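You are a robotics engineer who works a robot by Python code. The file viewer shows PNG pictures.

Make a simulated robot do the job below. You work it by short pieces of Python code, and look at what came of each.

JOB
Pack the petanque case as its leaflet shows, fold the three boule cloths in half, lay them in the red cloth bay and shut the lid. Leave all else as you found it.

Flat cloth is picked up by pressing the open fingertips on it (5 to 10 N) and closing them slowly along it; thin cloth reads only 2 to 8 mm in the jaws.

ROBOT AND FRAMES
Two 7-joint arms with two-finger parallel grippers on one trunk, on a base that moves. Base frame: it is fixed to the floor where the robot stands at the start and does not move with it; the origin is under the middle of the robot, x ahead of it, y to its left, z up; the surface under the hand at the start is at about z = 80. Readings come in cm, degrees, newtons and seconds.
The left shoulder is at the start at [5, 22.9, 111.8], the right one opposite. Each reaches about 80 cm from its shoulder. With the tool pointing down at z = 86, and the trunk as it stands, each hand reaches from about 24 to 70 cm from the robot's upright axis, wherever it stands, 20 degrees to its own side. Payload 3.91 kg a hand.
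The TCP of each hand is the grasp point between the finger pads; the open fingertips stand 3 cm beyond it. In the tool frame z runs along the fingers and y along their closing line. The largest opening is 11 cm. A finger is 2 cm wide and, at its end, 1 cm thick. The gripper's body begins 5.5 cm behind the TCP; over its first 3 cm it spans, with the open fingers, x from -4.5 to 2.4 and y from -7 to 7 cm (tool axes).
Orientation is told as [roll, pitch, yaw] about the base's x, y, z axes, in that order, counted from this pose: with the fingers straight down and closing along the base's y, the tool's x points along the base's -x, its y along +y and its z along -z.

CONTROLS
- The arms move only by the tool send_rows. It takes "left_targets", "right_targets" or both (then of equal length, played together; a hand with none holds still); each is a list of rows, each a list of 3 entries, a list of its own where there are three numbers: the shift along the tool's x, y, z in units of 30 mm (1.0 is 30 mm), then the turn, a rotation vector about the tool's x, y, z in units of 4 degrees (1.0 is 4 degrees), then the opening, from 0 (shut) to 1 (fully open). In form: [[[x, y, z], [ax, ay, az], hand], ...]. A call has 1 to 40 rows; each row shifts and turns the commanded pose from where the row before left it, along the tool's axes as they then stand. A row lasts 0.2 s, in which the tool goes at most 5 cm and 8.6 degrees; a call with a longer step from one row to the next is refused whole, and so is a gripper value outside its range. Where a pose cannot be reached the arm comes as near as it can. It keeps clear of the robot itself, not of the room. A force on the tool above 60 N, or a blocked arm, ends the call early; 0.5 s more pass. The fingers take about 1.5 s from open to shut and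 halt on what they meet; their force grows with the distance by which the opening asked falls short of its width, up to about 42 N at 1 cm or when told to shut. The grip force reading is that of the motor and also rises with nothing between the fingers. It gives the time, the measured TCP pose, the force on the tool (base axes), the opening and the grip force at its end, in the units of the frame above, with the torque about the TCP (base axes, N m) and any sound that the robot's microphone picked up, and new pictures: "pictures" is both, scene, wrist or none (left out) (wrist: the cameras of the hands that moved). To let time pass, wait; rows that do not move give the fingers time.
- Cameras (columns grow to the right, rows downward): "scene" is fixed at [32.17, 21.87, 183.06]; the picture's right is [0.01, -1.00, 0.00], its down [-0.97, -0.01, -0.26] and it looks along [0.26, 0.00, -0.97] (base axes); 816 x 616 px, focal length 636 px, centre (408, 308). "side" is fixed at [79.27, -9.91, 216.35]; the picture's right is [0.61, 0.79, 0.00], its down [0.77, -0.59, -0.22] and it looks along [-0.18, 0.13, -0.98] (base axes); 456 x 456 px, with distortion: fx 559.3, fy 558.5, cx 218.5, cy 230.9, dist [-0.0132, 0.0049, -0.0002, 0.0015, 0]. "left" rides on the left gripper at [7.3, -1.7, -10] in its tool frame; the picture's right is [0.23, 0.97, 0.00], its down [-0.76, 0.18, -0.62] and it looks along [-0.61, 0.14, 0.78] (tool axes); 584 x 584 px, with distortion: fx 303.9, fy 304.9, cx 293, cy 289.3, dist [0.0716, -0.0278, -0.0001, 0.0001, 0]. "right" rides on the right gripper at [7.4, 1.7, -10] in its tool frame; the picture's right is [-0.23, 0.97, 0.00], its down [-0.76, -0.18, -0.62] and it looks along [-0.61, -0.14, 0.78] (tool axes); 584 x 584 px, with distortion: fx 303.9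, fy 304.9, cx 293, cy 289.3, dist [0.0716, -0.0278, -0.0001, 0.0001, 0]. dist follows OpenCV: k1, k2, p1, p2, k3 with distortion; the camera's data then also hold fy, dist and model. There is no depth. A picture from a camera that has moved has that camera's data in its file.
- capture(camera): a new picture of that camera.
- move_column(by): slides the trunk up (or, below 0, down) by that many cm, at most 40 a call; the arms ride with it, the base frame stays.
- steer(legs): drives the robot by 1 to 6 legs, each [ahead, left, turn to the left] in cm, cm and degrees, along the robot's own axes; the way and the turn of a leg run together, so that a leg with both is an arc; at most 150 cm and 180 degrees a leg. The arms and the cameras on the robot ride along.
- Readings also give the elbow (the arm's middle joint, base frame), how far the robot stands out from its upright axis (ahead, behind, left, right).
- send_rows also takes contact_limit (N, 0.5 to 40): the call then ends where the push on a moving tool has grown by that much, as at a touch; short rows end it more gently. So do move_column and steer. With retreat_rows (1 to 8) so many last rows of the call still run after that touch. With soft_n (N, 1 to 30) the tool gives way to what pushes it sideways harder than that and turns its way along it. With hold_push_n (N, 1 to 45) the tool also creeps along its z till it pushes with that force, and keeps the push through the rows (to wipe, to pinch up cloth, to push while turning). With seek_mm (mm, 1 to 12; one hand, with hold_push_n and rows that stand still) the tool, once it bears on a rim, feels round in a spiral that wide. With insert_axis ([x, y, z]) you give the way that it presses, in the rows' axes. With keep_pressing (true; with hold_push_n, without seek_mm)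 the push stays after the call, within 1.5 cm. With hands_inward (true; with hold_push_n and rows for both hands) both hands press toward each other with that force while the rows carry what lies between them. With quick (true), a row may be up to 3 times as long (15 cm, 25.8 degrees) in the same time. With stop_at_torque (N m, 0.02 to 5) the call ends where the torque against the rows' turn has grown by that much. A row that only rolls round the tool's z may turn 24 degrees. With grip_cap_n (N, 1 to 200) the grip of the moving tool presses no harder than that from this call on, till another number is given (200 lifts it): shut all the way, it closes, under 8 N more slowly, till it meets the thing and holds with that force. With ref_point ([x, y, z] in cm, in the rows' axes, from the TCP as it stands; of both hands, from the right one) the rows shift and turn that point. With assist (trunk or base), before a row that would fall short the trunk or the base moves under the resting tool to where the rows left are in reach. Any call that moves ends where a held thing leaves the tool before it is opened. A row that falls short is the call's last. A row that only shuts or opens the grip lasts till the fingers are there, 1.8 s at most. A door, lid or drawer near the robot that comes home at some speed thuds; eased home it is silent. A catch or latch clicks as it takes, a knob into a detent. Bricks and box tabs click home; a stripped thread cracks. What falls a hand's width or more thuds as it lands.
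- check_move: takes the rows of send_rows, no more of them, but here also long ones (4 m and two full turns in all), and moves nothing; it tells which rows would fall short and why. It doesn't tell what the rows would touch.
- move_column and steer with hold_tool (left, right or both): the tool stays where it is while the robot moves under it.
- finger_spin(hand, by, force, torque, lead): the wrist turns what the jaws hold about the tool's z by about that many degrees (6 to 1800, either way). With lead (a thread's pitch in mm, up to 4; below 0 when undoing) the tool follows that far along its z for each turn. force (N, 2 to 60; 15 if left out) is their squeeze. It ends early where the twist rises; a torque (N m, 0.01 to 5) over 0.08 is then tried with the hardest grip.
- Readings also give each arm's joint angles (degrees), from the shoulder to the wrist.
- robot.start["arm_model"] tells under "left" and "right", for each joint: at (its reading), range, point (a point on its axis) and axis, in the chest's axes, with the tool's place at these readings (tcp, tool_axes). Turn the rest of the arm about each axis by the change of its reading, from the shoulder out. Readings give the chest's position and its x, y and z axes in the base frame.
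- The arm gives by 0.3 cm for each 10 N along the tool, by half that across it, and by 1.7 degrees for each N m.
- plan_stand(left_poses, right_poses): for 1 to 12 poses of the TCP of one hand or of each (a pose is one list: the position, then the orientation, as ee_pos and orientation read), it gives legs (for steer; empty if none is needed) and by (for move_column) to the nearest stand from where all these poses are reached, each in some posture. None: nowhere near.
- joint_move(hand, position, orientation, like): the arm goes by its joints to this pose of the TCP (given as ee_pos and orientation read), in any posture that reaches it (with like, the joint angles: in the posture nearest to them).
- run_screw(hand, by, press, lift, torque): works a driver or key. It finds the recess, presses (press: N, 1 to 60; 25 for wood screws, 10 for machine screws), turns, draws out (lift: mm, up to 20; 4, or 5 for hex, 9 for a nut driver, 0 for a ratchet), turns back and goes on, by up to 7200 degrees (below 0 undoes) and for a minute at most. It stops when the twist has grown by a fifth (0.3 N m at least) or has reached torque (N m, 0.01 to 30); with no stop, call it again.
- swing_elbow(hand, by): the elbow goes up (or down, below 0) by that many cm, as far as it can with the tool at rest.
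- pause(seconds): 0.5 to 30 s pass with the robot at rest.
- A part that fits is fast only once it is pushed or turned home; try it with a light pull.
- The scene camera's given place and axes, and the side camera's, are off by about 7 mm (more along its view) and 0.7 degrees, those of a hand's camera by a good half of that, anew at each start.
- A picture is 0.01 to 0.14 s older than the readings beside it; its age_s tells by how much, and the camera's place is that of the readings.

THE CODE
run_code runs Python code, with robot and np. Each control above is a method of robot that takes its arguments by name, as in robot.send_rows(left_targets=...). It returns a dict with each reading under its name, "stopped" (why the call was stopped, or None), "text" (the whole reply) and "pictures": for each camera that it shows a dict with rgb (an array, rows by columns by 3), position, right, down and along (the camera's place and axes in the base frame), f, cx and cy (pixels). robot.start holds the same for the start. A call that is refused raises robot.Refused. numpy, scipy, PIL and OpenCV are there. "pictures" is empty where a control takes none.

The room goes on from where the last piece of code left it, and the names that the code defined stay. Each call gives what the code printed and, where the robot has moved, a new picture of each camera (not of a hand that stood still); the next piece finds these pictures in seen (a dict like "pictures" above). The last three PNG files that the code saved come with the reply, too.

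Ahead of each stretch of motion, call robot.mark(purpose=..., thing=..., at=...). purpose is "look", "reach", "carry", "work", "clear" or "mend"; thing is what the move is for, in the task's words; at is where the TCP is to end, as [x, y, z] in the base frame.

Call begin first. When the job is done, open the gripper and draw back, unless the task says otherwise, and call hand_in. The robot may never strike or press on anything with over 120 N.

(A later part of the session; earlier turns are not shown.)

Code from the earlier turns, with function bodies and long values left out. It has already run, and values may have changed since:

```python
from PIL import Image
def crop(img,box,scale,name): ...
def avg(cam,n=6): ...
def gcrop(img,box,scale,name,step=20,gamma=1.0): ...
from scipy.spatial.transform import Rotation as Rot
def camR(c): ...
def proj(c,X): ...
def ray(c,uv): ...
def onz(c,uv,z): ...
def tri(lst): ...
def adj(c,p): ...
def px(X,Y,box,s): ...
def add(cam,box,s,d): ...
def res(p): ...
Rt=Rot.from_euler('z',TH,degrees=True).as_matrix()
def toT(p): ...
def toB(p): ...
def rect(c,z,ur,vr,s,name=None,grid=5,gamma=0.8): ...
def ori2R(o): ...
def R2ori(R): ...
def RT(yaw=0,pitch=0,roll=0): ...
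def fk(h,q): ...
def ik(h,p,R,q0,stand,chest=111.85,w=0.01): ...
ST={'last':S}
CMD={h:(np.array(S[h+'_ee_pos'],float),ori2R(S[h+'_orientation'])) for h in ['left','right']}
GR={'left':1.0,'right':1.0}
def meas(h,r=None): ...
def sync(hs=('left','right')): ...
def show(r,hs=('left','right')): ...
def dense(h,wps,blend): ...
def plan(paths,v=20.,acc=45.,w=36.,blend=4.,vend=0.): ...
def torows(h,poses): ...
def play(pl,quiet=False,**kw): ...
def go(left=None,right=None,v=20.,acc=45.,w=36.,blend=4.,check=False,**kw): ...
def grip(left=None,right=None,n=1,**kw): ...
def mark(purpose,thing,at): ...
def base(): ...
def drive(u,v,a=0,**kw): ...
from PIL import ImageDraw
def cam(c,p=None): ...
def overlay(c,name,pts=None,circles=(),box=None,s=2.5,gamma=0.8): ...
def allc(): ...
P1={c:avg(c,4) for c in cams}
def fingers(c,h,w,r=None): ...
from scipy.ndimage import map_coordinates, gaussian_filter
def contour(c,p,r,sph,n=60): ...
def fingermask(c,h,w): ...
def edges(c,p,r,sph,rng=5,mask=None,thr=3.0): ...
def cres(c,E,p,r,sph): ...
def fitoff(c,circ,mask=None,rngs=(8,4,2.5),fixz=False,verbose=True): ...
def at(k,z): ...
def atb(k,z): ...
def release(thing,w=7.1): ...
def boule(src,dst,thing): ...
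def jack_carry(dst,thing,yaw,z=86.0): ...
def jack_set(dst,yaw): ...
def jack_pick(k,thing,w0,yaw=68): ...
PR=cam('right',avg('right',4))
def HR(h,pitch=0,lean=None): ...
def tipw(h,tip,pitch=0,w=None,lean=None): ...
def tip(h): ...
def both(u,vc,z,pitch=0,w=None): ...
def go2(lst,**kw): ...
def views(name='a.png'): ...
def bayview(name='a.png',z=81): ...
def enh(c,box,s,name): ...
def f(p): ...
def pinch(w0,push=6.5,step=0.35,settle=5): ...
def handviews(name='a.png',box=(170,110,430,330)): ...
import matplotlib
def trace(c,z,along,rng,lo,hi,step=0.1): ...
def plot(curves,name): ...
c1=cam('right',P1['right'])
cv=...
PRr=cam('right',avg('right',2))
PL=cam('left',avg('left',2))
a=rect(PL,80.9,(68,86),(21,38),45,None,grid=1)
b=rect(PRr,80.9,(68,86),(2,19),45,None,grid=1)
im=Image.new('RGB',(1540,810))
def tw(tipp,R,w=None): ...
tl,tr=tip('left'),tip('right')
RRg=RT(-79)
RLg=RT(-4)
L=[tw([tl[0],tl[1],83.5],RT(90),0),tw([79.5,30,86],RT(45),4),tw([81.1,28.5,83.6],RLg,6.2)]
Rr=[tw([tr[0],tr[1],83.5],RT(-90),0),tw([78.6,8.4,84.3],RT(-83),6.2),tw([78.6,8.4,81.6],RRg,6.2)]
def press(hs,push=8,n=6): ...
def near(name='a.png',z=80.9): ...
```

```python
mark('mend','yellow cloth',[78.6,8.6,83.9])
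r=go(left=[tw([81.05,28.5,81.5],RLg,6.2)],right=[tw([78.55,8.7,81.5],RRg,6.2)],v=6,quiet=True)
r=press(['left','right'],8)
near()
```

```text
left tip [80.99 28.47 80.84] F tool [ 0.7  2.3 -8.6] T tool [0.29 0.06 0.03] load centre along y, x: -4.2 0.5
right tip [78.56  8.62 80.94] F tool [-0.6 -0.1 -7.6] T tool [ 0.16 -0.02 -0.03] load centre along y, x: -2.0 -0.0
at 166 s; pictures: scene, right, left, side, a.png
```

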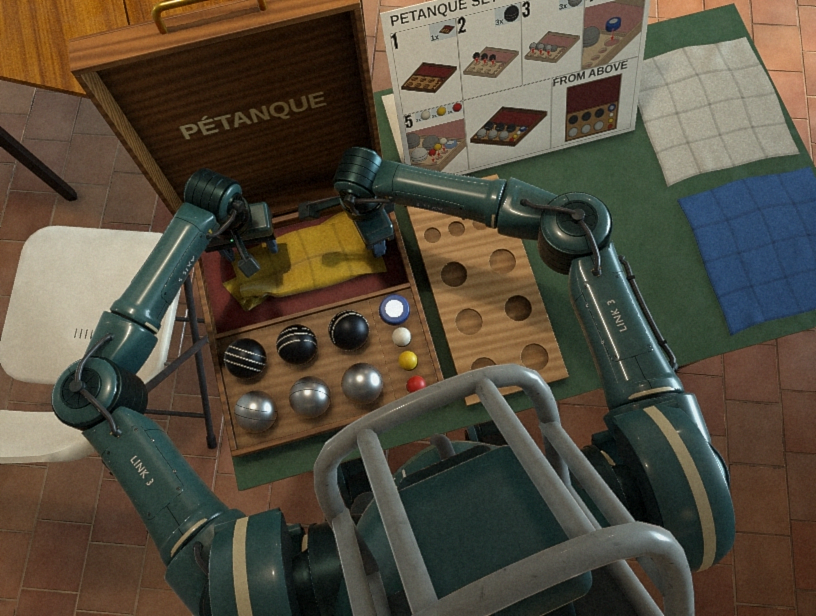

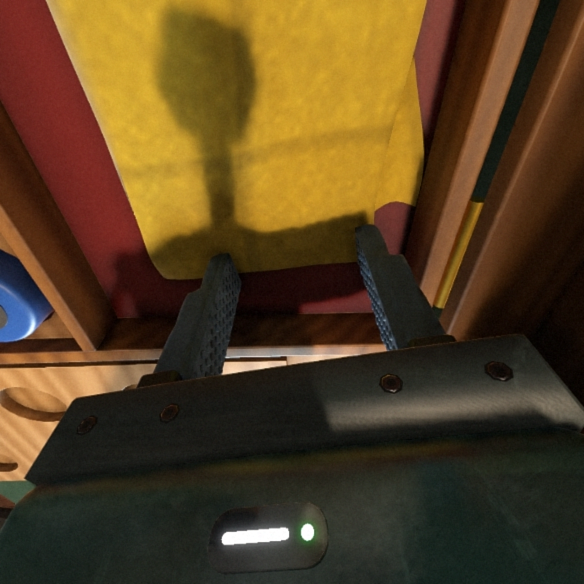

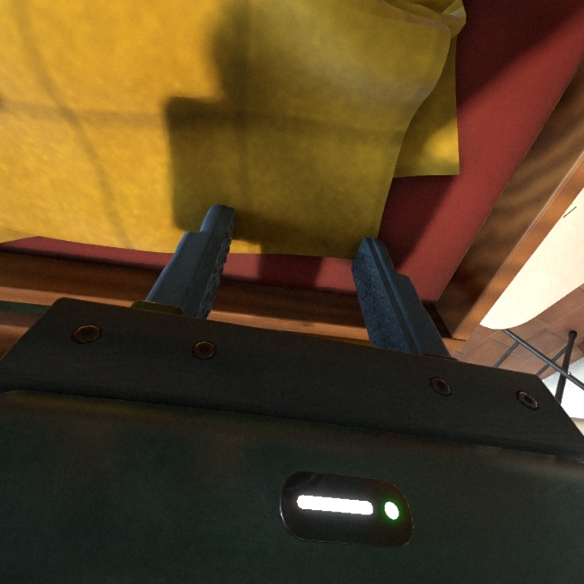

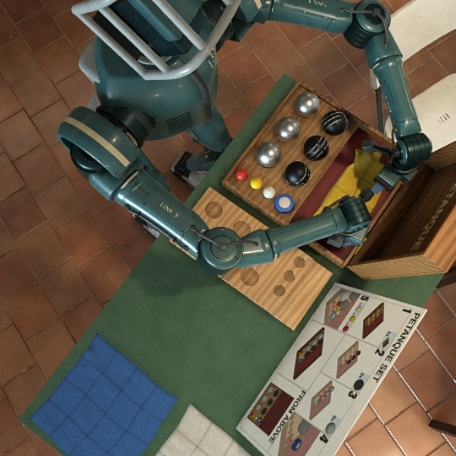

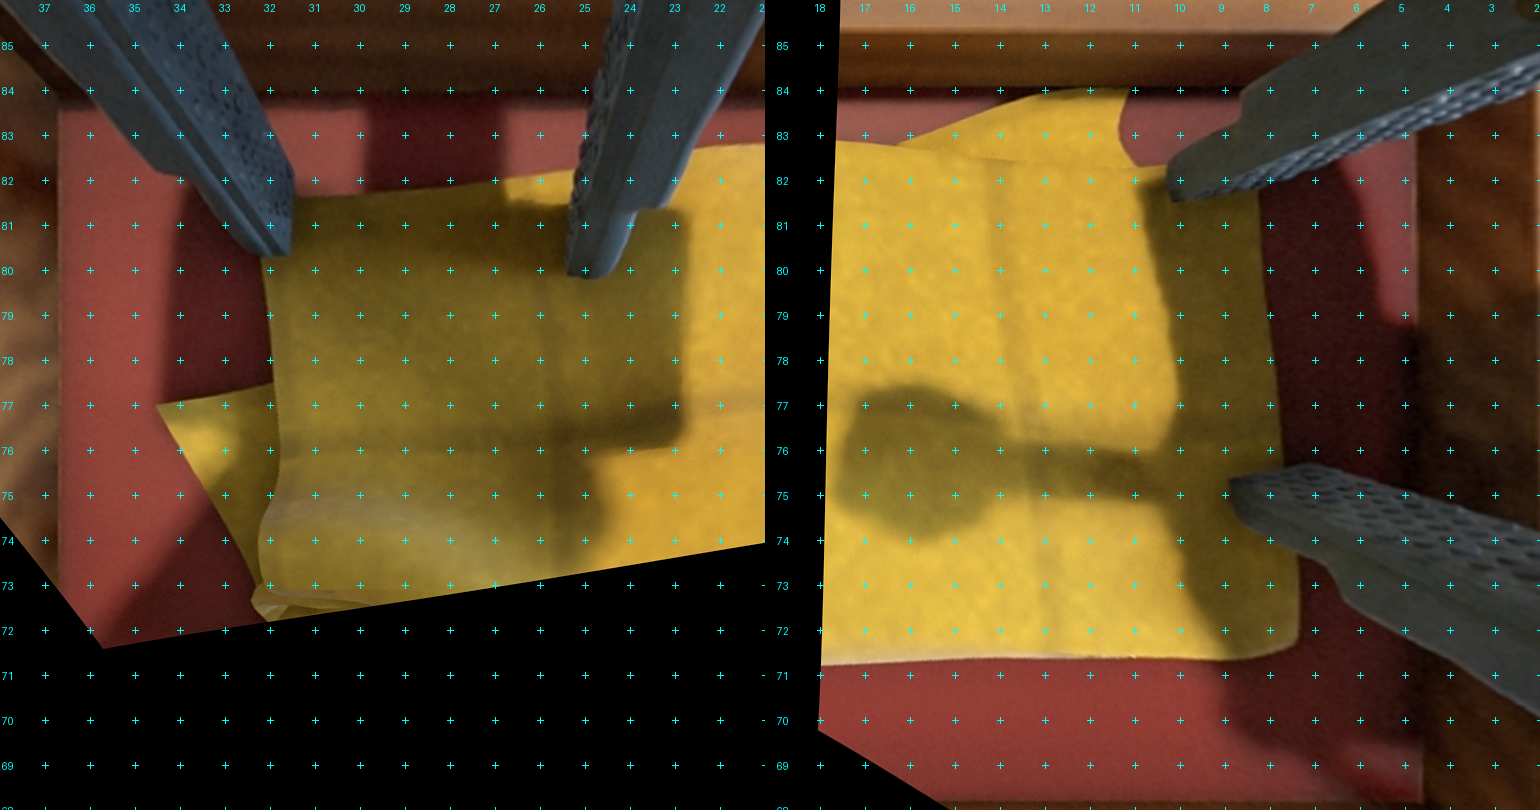

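```python
def level(tilts,push=8):
    rows={}
    for h,a in tilts.items():
        rows[h+'_targets']=[[[0,3*np.radians(a)/3/2,0],[a/4/2,0,0],float(GR[h])]]*2+[[[0,0,0],[0,0,0],float(GR[h])]]*3
        R=CMD[h][1]; CMD[h]=(CMD[h][0]+R[:,1]*3*np.radians(a),R@Rot.from_euler('x',a,degrees=True).as_matrix())
    r=robot.send_rows(**rows,hold_push_n=push); ST['last']=r
    for h in tilts: loads(h,push)
    return r
def loads(h,push):
    r=ST['last']; p,R=meas(h); d=(p-CMD[h][0])@CMD[h][1][:,2]+0.03*push; CMD[h]=(CMD[h][0]+d*CMD[h][1][:,2],CMD[h][1])
    F=np.array(r[h+'_ft_force'])@R; T=np.array(r[h+'_torque'])@R; y=(T[0]*100+3*F[1])/F[2]
    print(h,'tip',tip(h).round(2),'w',r[h+'_gripper_width'],'g',r[h+'_grasp_force'],'F tool',F.round(1),'T tool',T.round(2),'load centre y %.1f'%y,'t',r['time_s']); return y
r=level({'left':1.5,'right':0.4})
```

```text
left tip [80.99 28.47 80.83] w 6.21 g 0.1 F tool [ 1.1  0.8 -8.9] T tool [-0.12  0.08 -0.04] load centre y 1.1 t 166.8
right tip [78.56  8.62 80.94] w 6.19 g 0.2 F tool [-0.3 -0.1 -7. ] T tool [ 0.13 -0.05 -0.03] load centre y -1.8 t 166.8
at 167 s; pictures: scene, side
```

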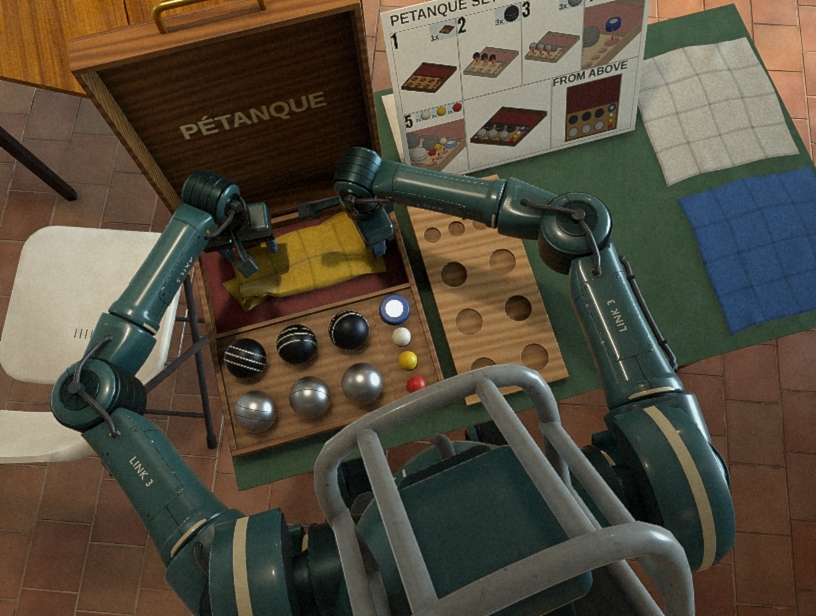

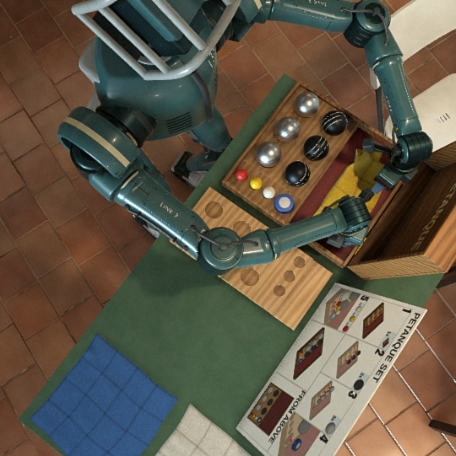

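```python
def close(ws,shift,push=8,tail=2):
    "shift: tool-y shift per cm of closing, for each hand"
    rows={}
    for h,k in shift.items():
        w=GR[h]*11; rr=[]
        for x in ws:
            dy=k*(w-x); rr.append([[0,dy/3,0],[0,0,0],float(x/11)]); CMD[h]=(CMD[h][0]+dy*CMD[h][1][:,1],CMD[h][1]); w=x
        rows[h+'_targets']=rr+[[[0,0,0],[0,0,0],float(w/11)]]*tail; GR[h]=w/11
    r=robot.send_rows(**rows,hold_push_n=push); ST['last']=r
    if r['stopped']: print(r['stopped'])
    for h in shift: loads(h,push)
    return r
mark('mend','yellow cloth',[77.3,8.4,83.9])
r=close(np.linspace(6.2,3.2,7)[1:],{'left':-0.68,'right':-0.5})
handviews(box=(130,80,450,330))
```

```text
left tip [80.86 26.56 80.84] w 3.21 g 0.1 F tool [-0.3  2.  -7.6] T tool [0.03 0.05 0.02] load centre y -1.2 t 168.6
right tip [77.15  8.41 80.95] w 2.94 g 0.0 F tool [ 0.8  1.6 -8.2] T tool [0.11 0.06 0.  ] load centre y -1.9 t 168.6
at 169 s; pictures: scene, right, left, side, a.png
```

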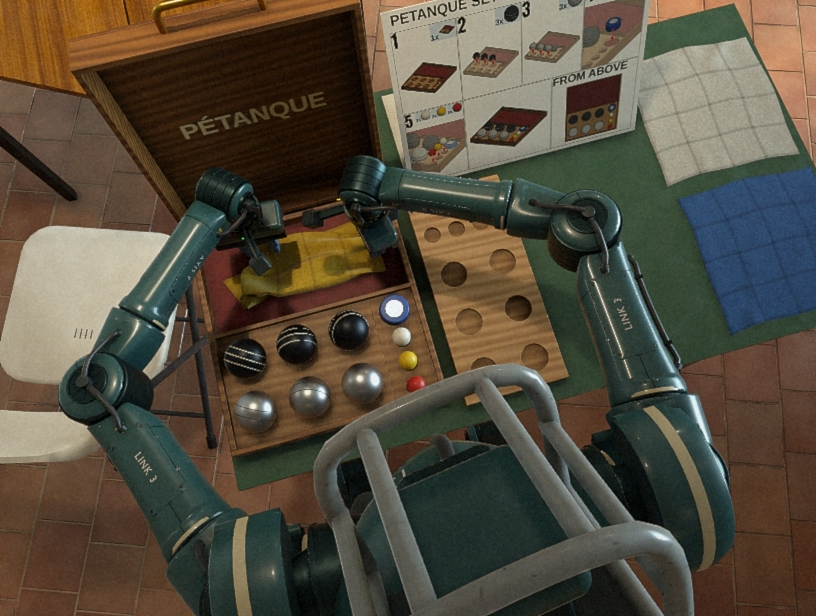

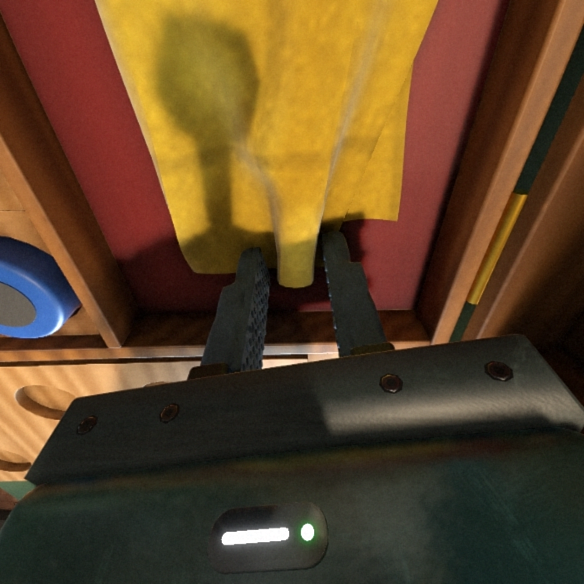

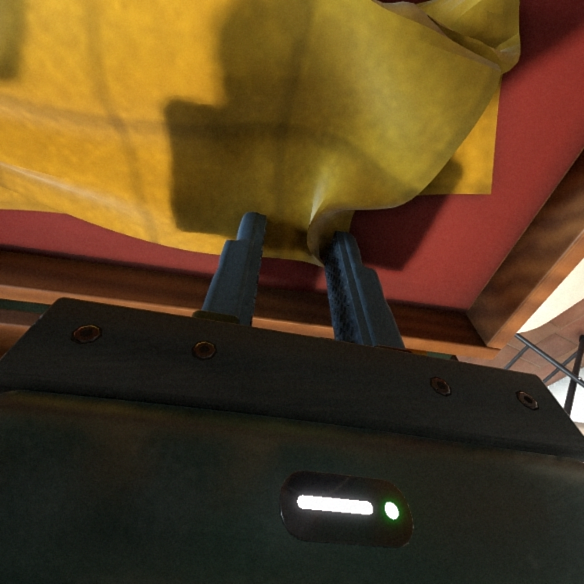

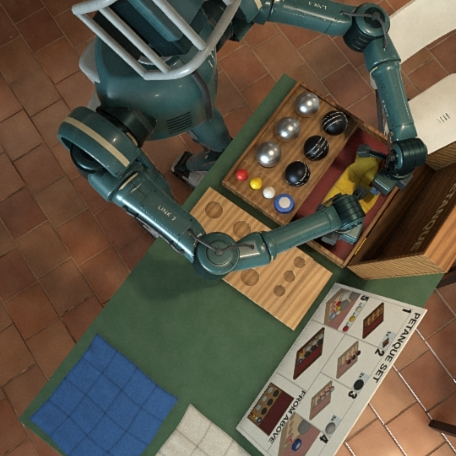

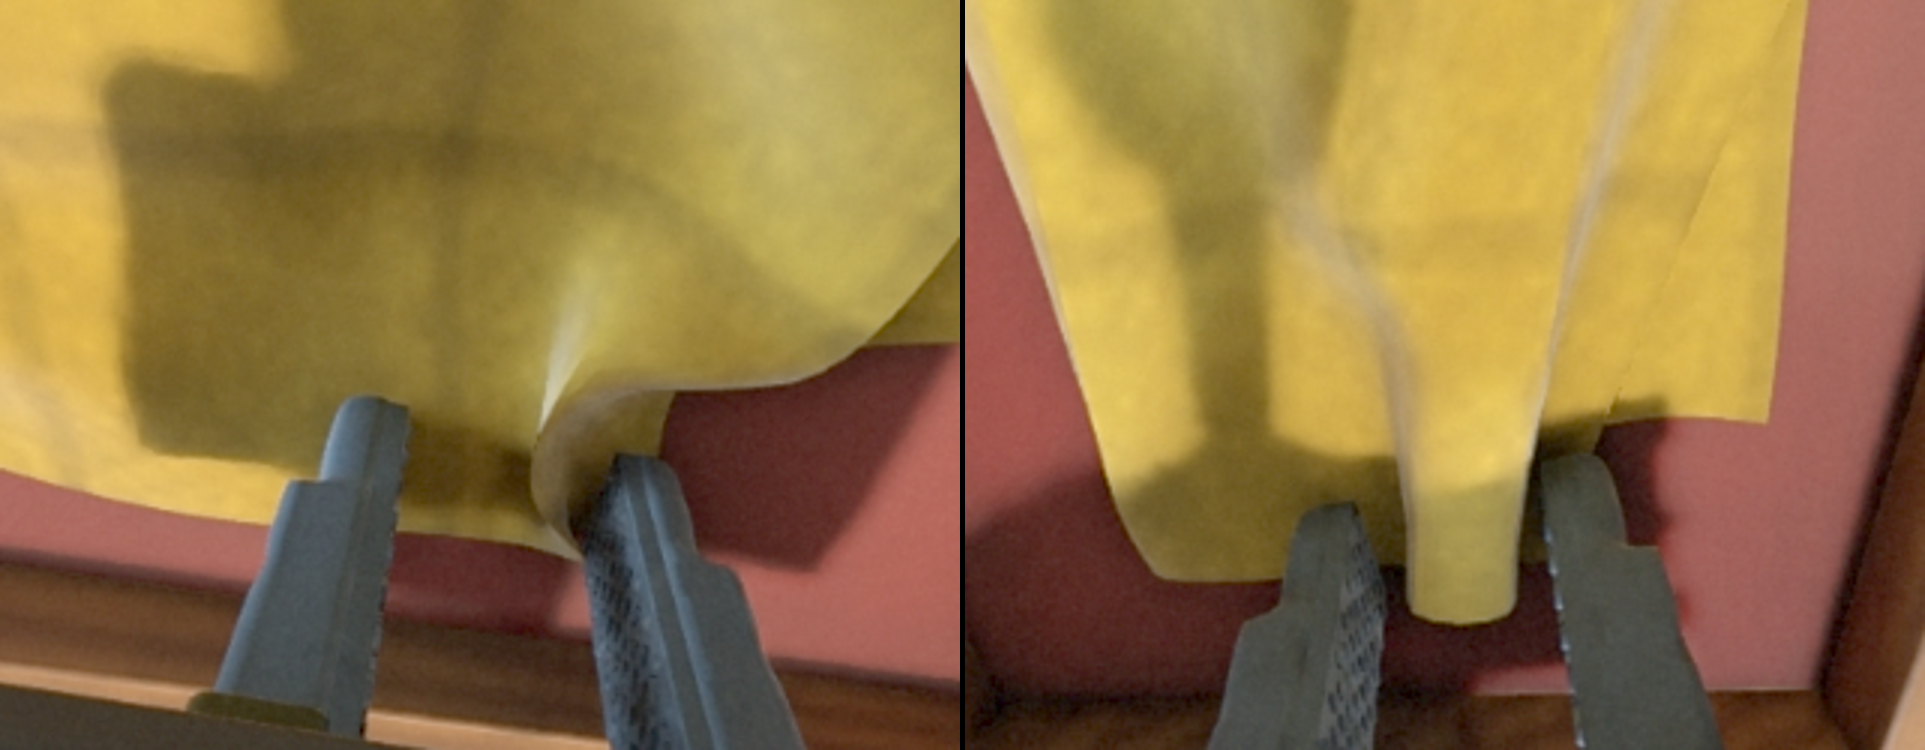

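```python
mark('mend','yellow cloth',[76,8.1,83.9])
r=close([2.6,2.0,1.4,0],{'left':-0.5,'right':-0.3},push=6,tail=3)
handviews(box=(130,80,450,330))
```

```text
left tip [80.76 24.95 80.87] w 0.27 g 41.8 F tool [ 0.6  1.6 -5.4] T tool [ 0.07  0.11 -0.  ] load centre y -2.2 t 170.2
right tip [76.23  8.23 80.98] w 0.87 g 34.1 F tool [ 0.6  1.6 -7.1] T tool [ 0.03 -0.05  0.03] load centre y -1.1 t 170.2
at 170 s; pictures: scene, right, left, side, a.png
```

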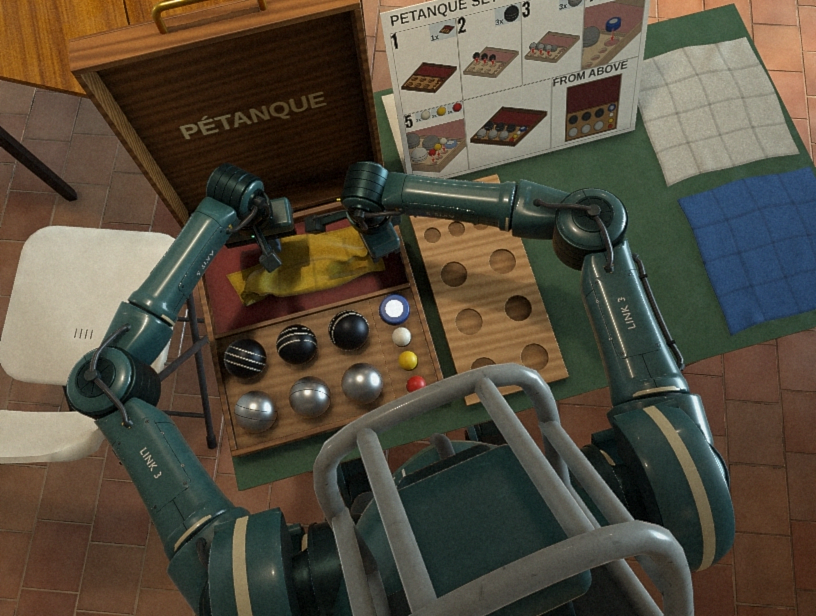

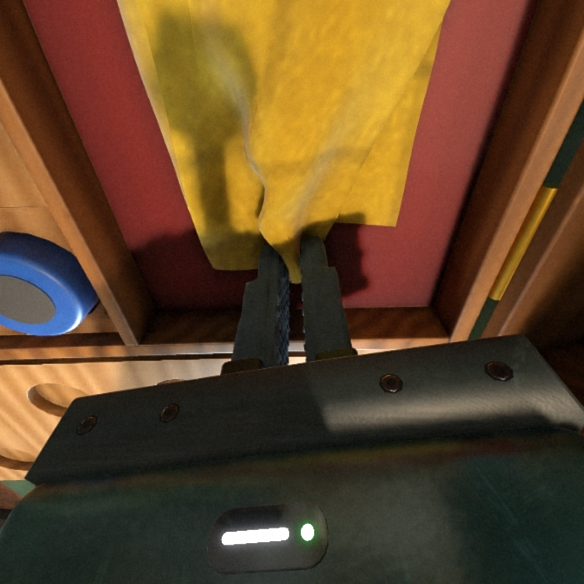

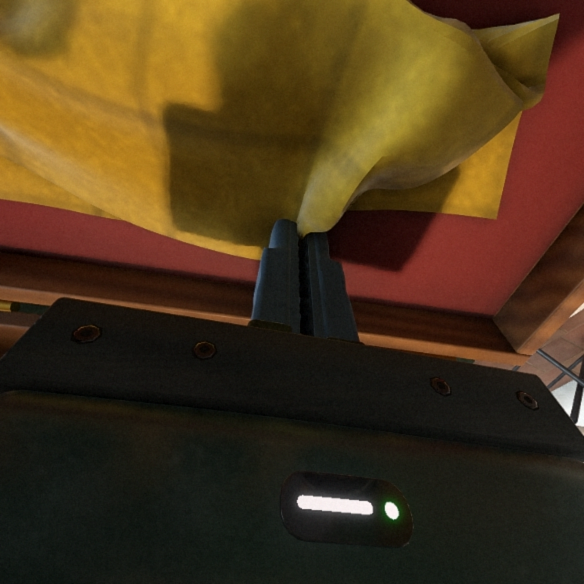

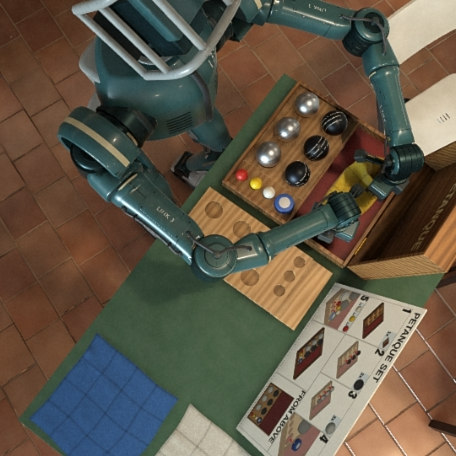

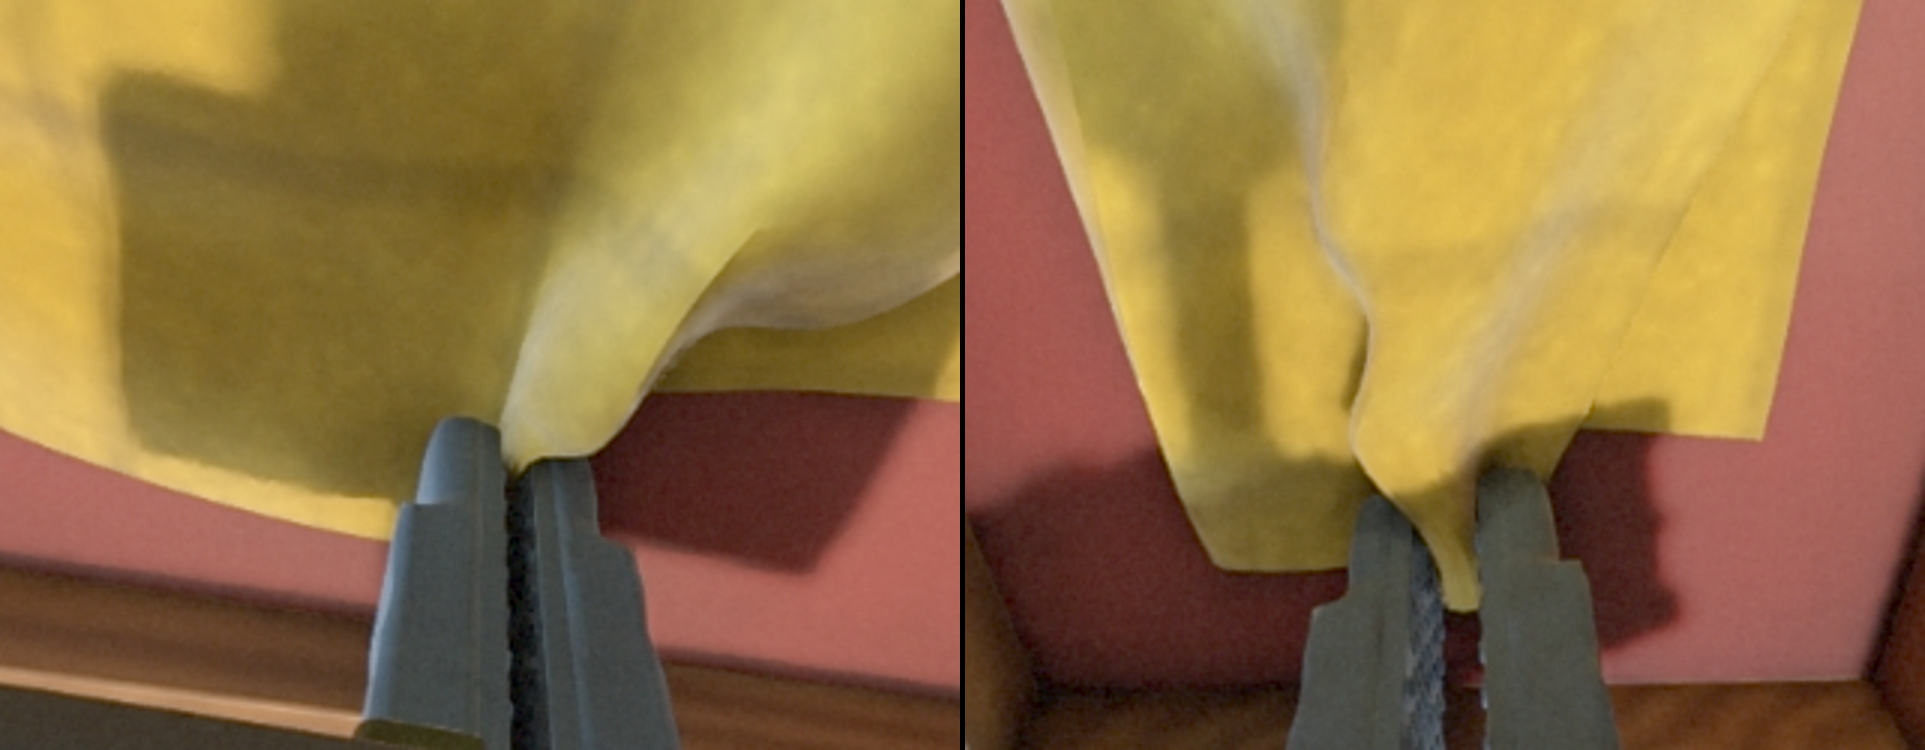

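```python
mark('mend','yellow cloth',[79,25,92])
r=go(left=[tw([80.3,24.9,84],RLg,0),tw([79,24.9,89.5],RLg,0)],right=[tw([76.4,8.3,83],RRg,0),tw([77,8.3,86.5],RT(-85),0)],v=6,acc=15,blend=2)
views()
```

```text
t 172.6 stopped None base [22.13, 15.25, 16.4] chest 111.66
  left T [78.96 24.89 92.43] ori [ 0.2  0.1 -4.1] dcmd [-0.04 -0.01 -0.07] F [0.3 0.  0. ] w 0.27 g 41.8 q [84.4, 31.7, -81.8, 80.8, -95.6, 94.6, -135.6]
  right T [77.08  8.2  89.31] ori [ -0.5   0.1 -84.9] dcmd [ 0.08 -0.1  -0.19] F [-0.1  0.2 -0.2] w 0.84 g 33.1 q [88.2, 8.7, -93.6, 70.4, -90.0, 86.0, -33.4]
  | left joints allow a turn about the tool's z of: [30.0, -310.0]
  | right joints allow a turn about the tool's z of: [200.0, -130.0]
at 173 s; pictures: scene, right, left, side, a.png
```

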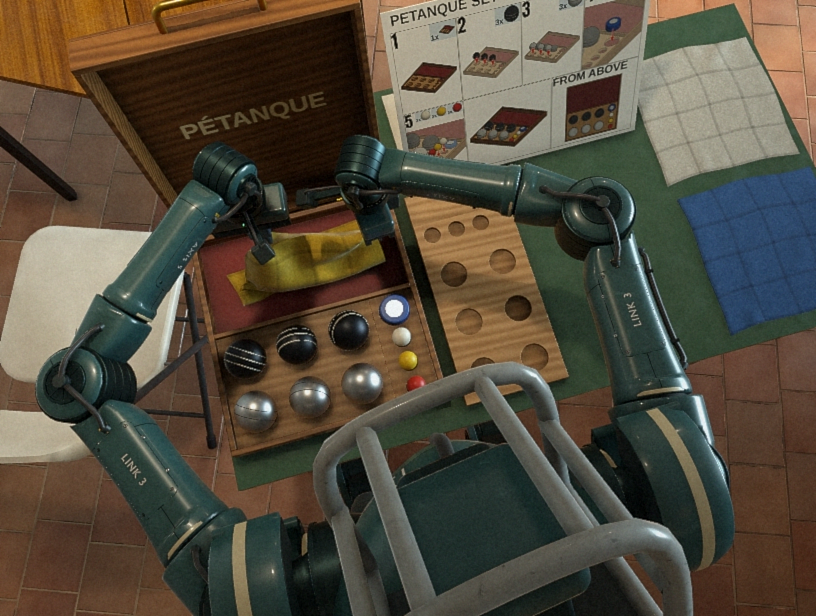

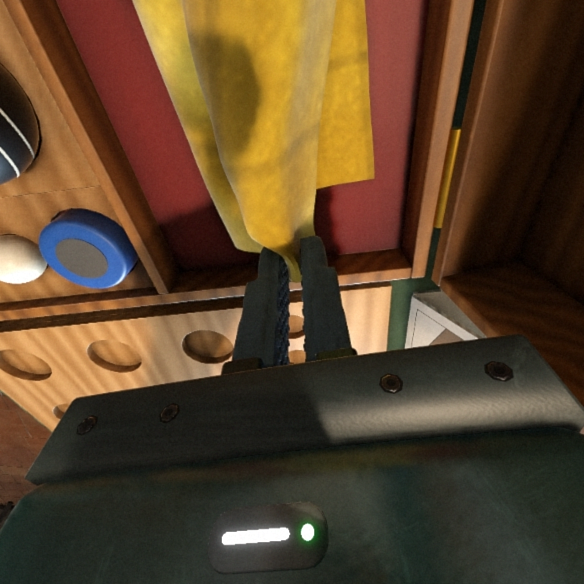

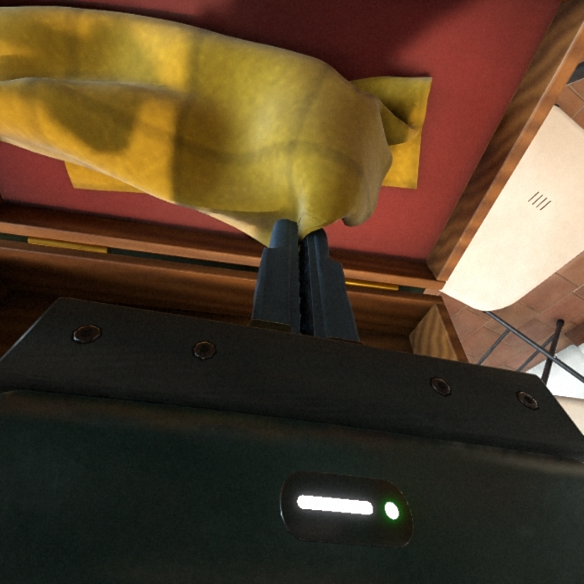

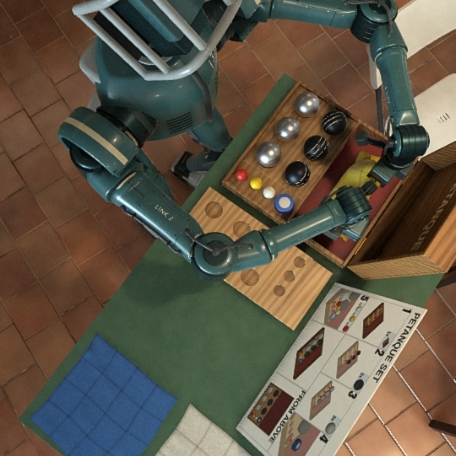

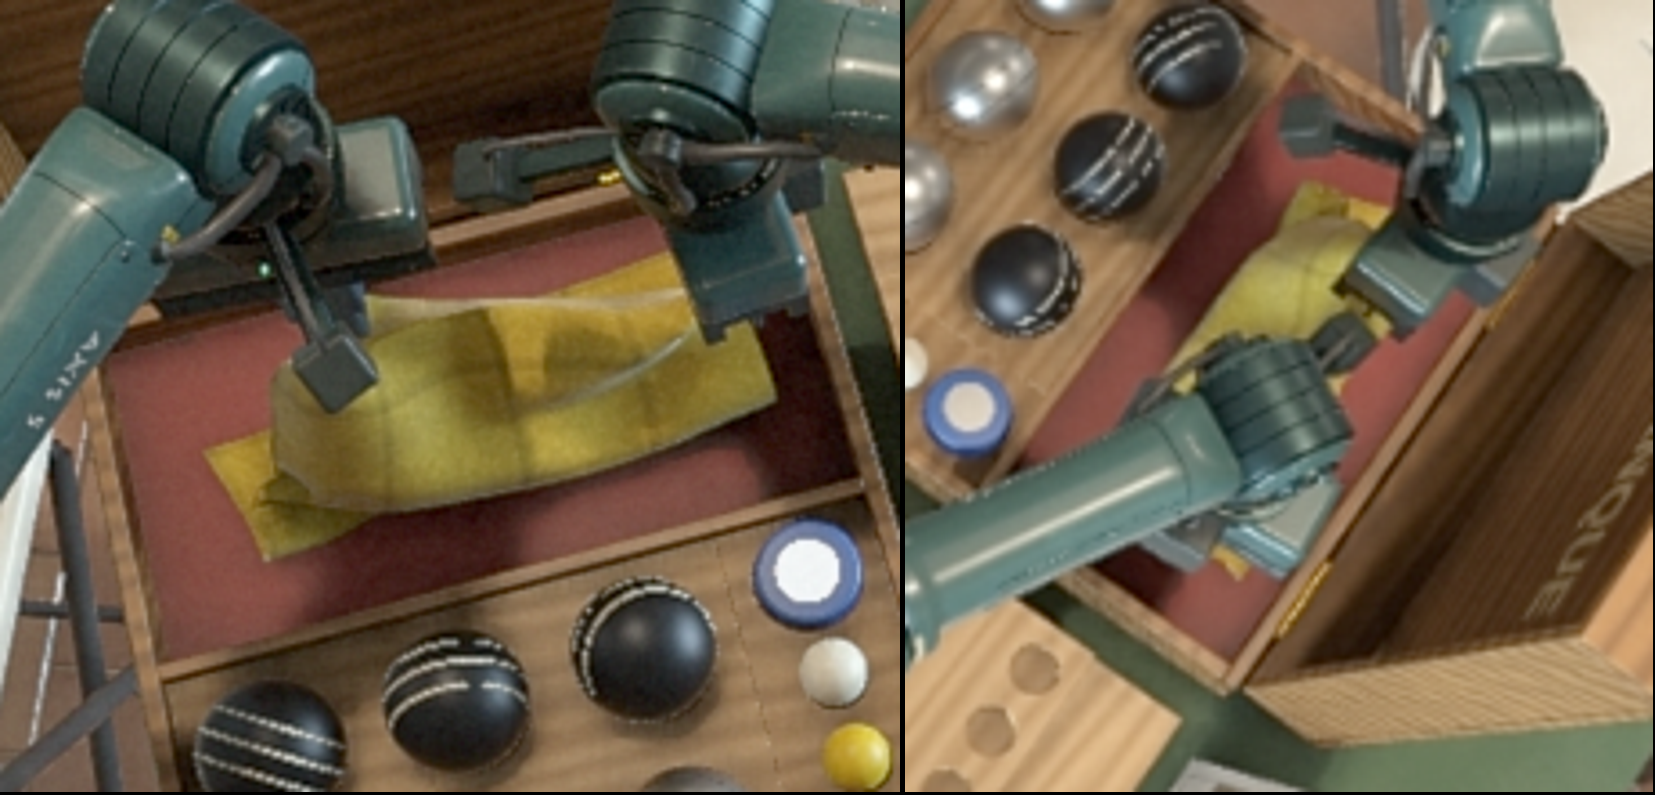

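```python
RL2=RT(-4,-12); RR2=RT(-87,-12)
L=[tw([79,25.3,98],RT(-4,-6),0),tw([80.5,26,106.5],RL2,0)]; Rr=[tw([78.5,8.4,94.5],RT(-86,-6),0),tw([80.5,8.9,103],RR2,0)]
go(left=L,right=Rr,check=True)
mark('mend','yellow cloth',L[-1][0])
r=go(left=L,right=Rr,v=8,acc=15,blend=3)
def views(name='a.png'):
    a=gcrop(avg('scene',3)['rgb'],(170,110,420,350),3.6,None,gamma=0.6,step=20); b=gcrop(avg('side',3)['rgb'],(270,100,456,296),4.4,None,gamma=0.7,step=20)
    im=Image.new('RGB',(1725,865)); im.paste(a,(0,0)); im.paste(b,(905,0)); im.save(name)
views()
```

```text
7 rows: every row is in reach
t 175.9 stopped None base [22.13, 15.25, 16.4] chest 111.66
  left T [ 79.97  25.95 109.27] ori [  1.  -11.6  -4. ] dcmd [ 0.09 -0.05 -0.16] F [0.4 0.4 0. ] w 0.27 g 42.0 q [100.0, 32.5, -75.1, 81.4, -93.7, 103.8, -135.7]
  right T [ 80.     8.8  105.68] ori [ 11.7  -0.5 -86.9] dcmd [ 0.12 -0.1  -0.25] F [ 0.1  0.4 -0.1] w 0.84 g 32.2 q [103.8, 7.2, -87.3, 67.9, -89.1, 93.4, -32.4]
  | left joints allow a turn about the tool's z of: [30.0, -310.0]
  | right joints allow a turn about the tool's z of: [200.0, -140.0]
at 178 s; pictures: scene, right, left, side, a.png
```

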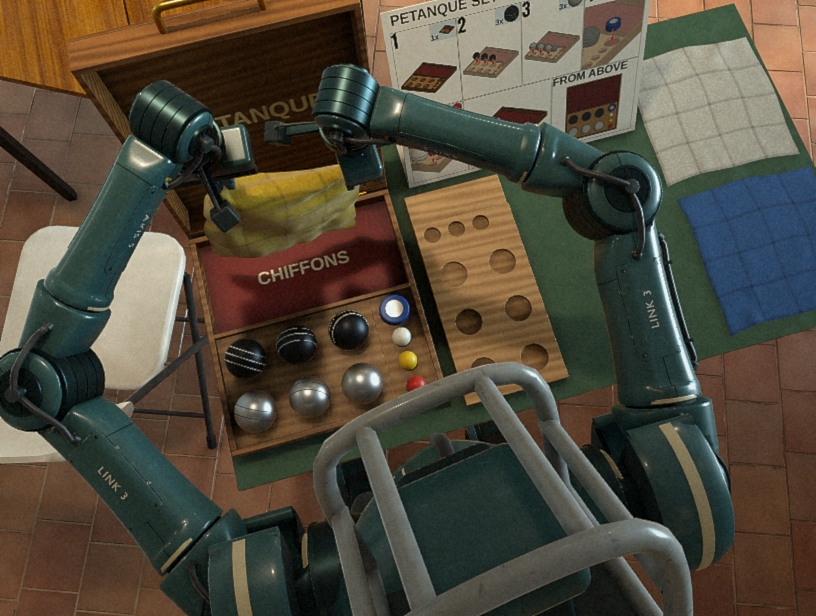

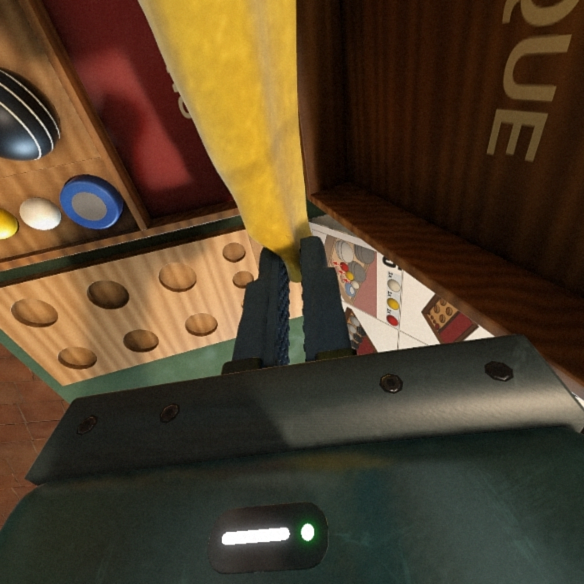

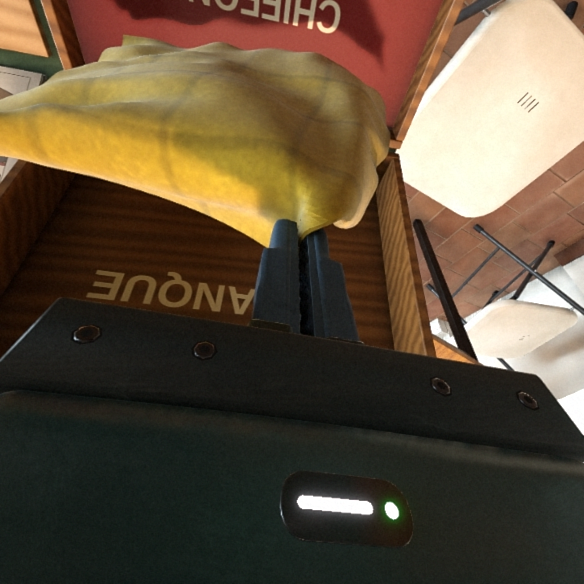

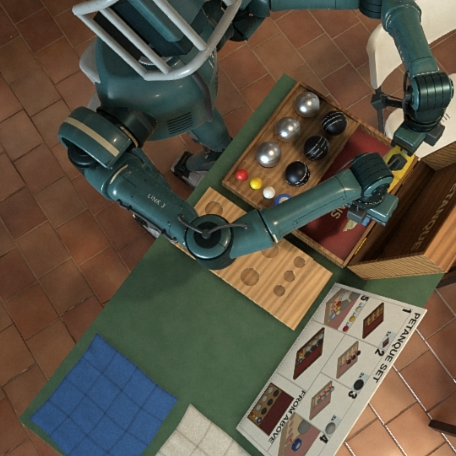

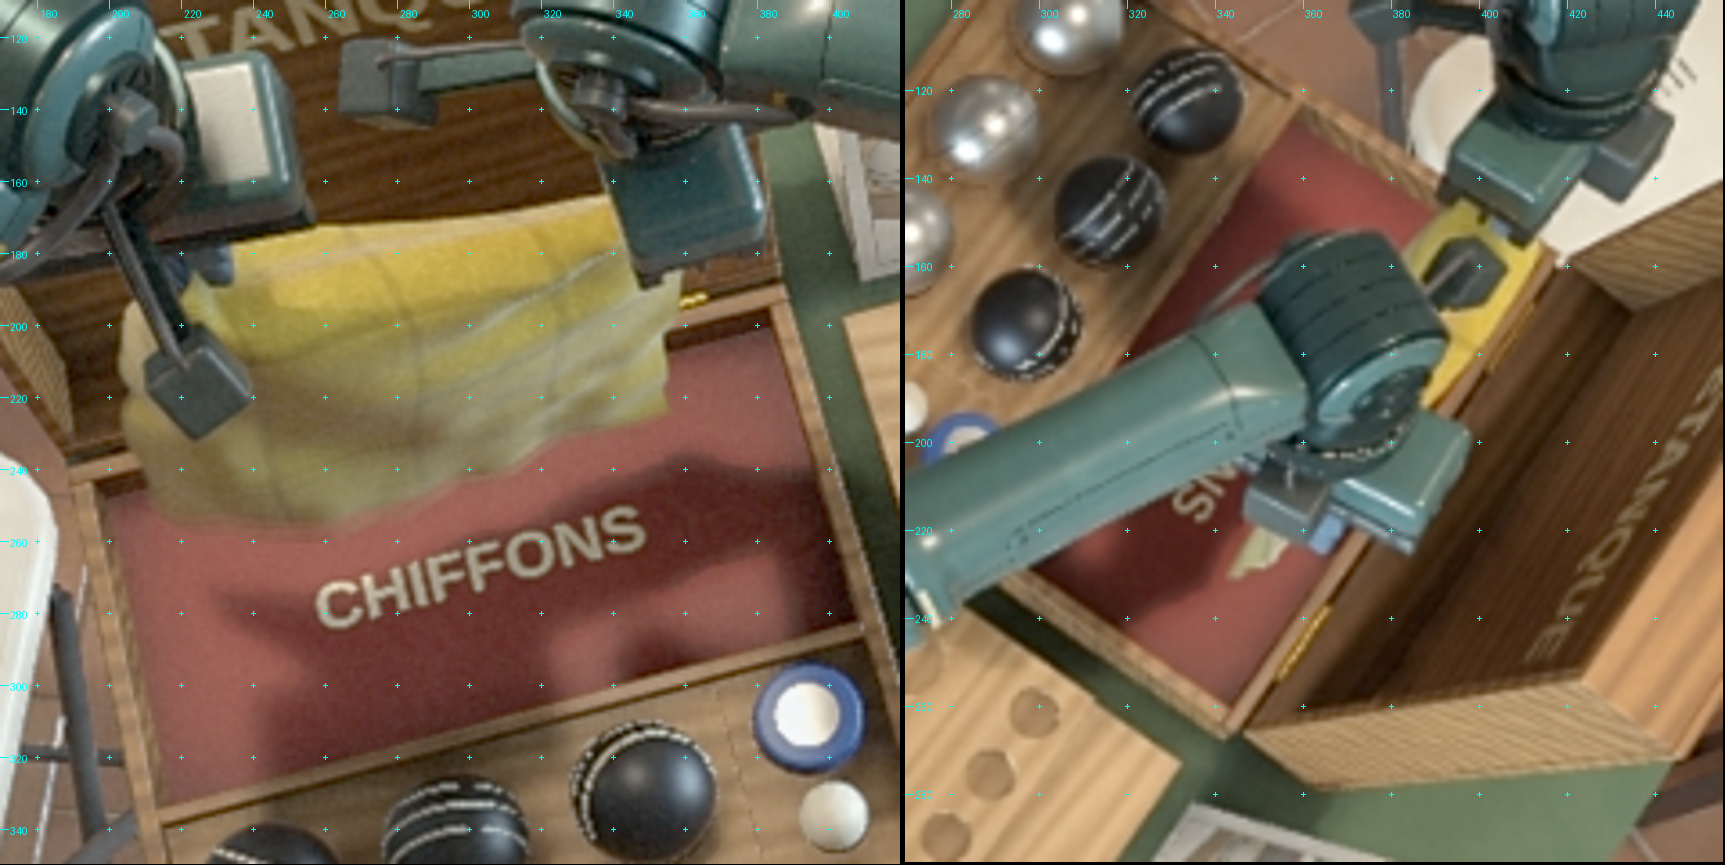

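```python
Ps=cam('scene',avg('scene')); Pd=cam('side',avg('side')); PL=cam('left',avg('left',4))
print('BR',toT(tri([(Ps,(354.5,223.3)),(Pd,(343.3,230.7))])),toT(tri([(Ps,(354.5,223.3)),(PL,(123,36))])))
gcrop(PL['rgb'],(0,0,440,270),3.6,'a.png',gamma=0.7)
gcrop(Ps['rgb'],(190,150,370,270),9,'b.png',gamma=0.6,step=10)
print(tip('left'),tip('right'))
```

```text
BR [80.28095449 10.235966   83.47697941] [80.09707798 10.26667374 84.06400566]
[ 80.57487057  25.95711731 106.33172183] [ 80.60856915   8.80813738 102.74244343]
at 178 s; pictures: a.png, b.png
```

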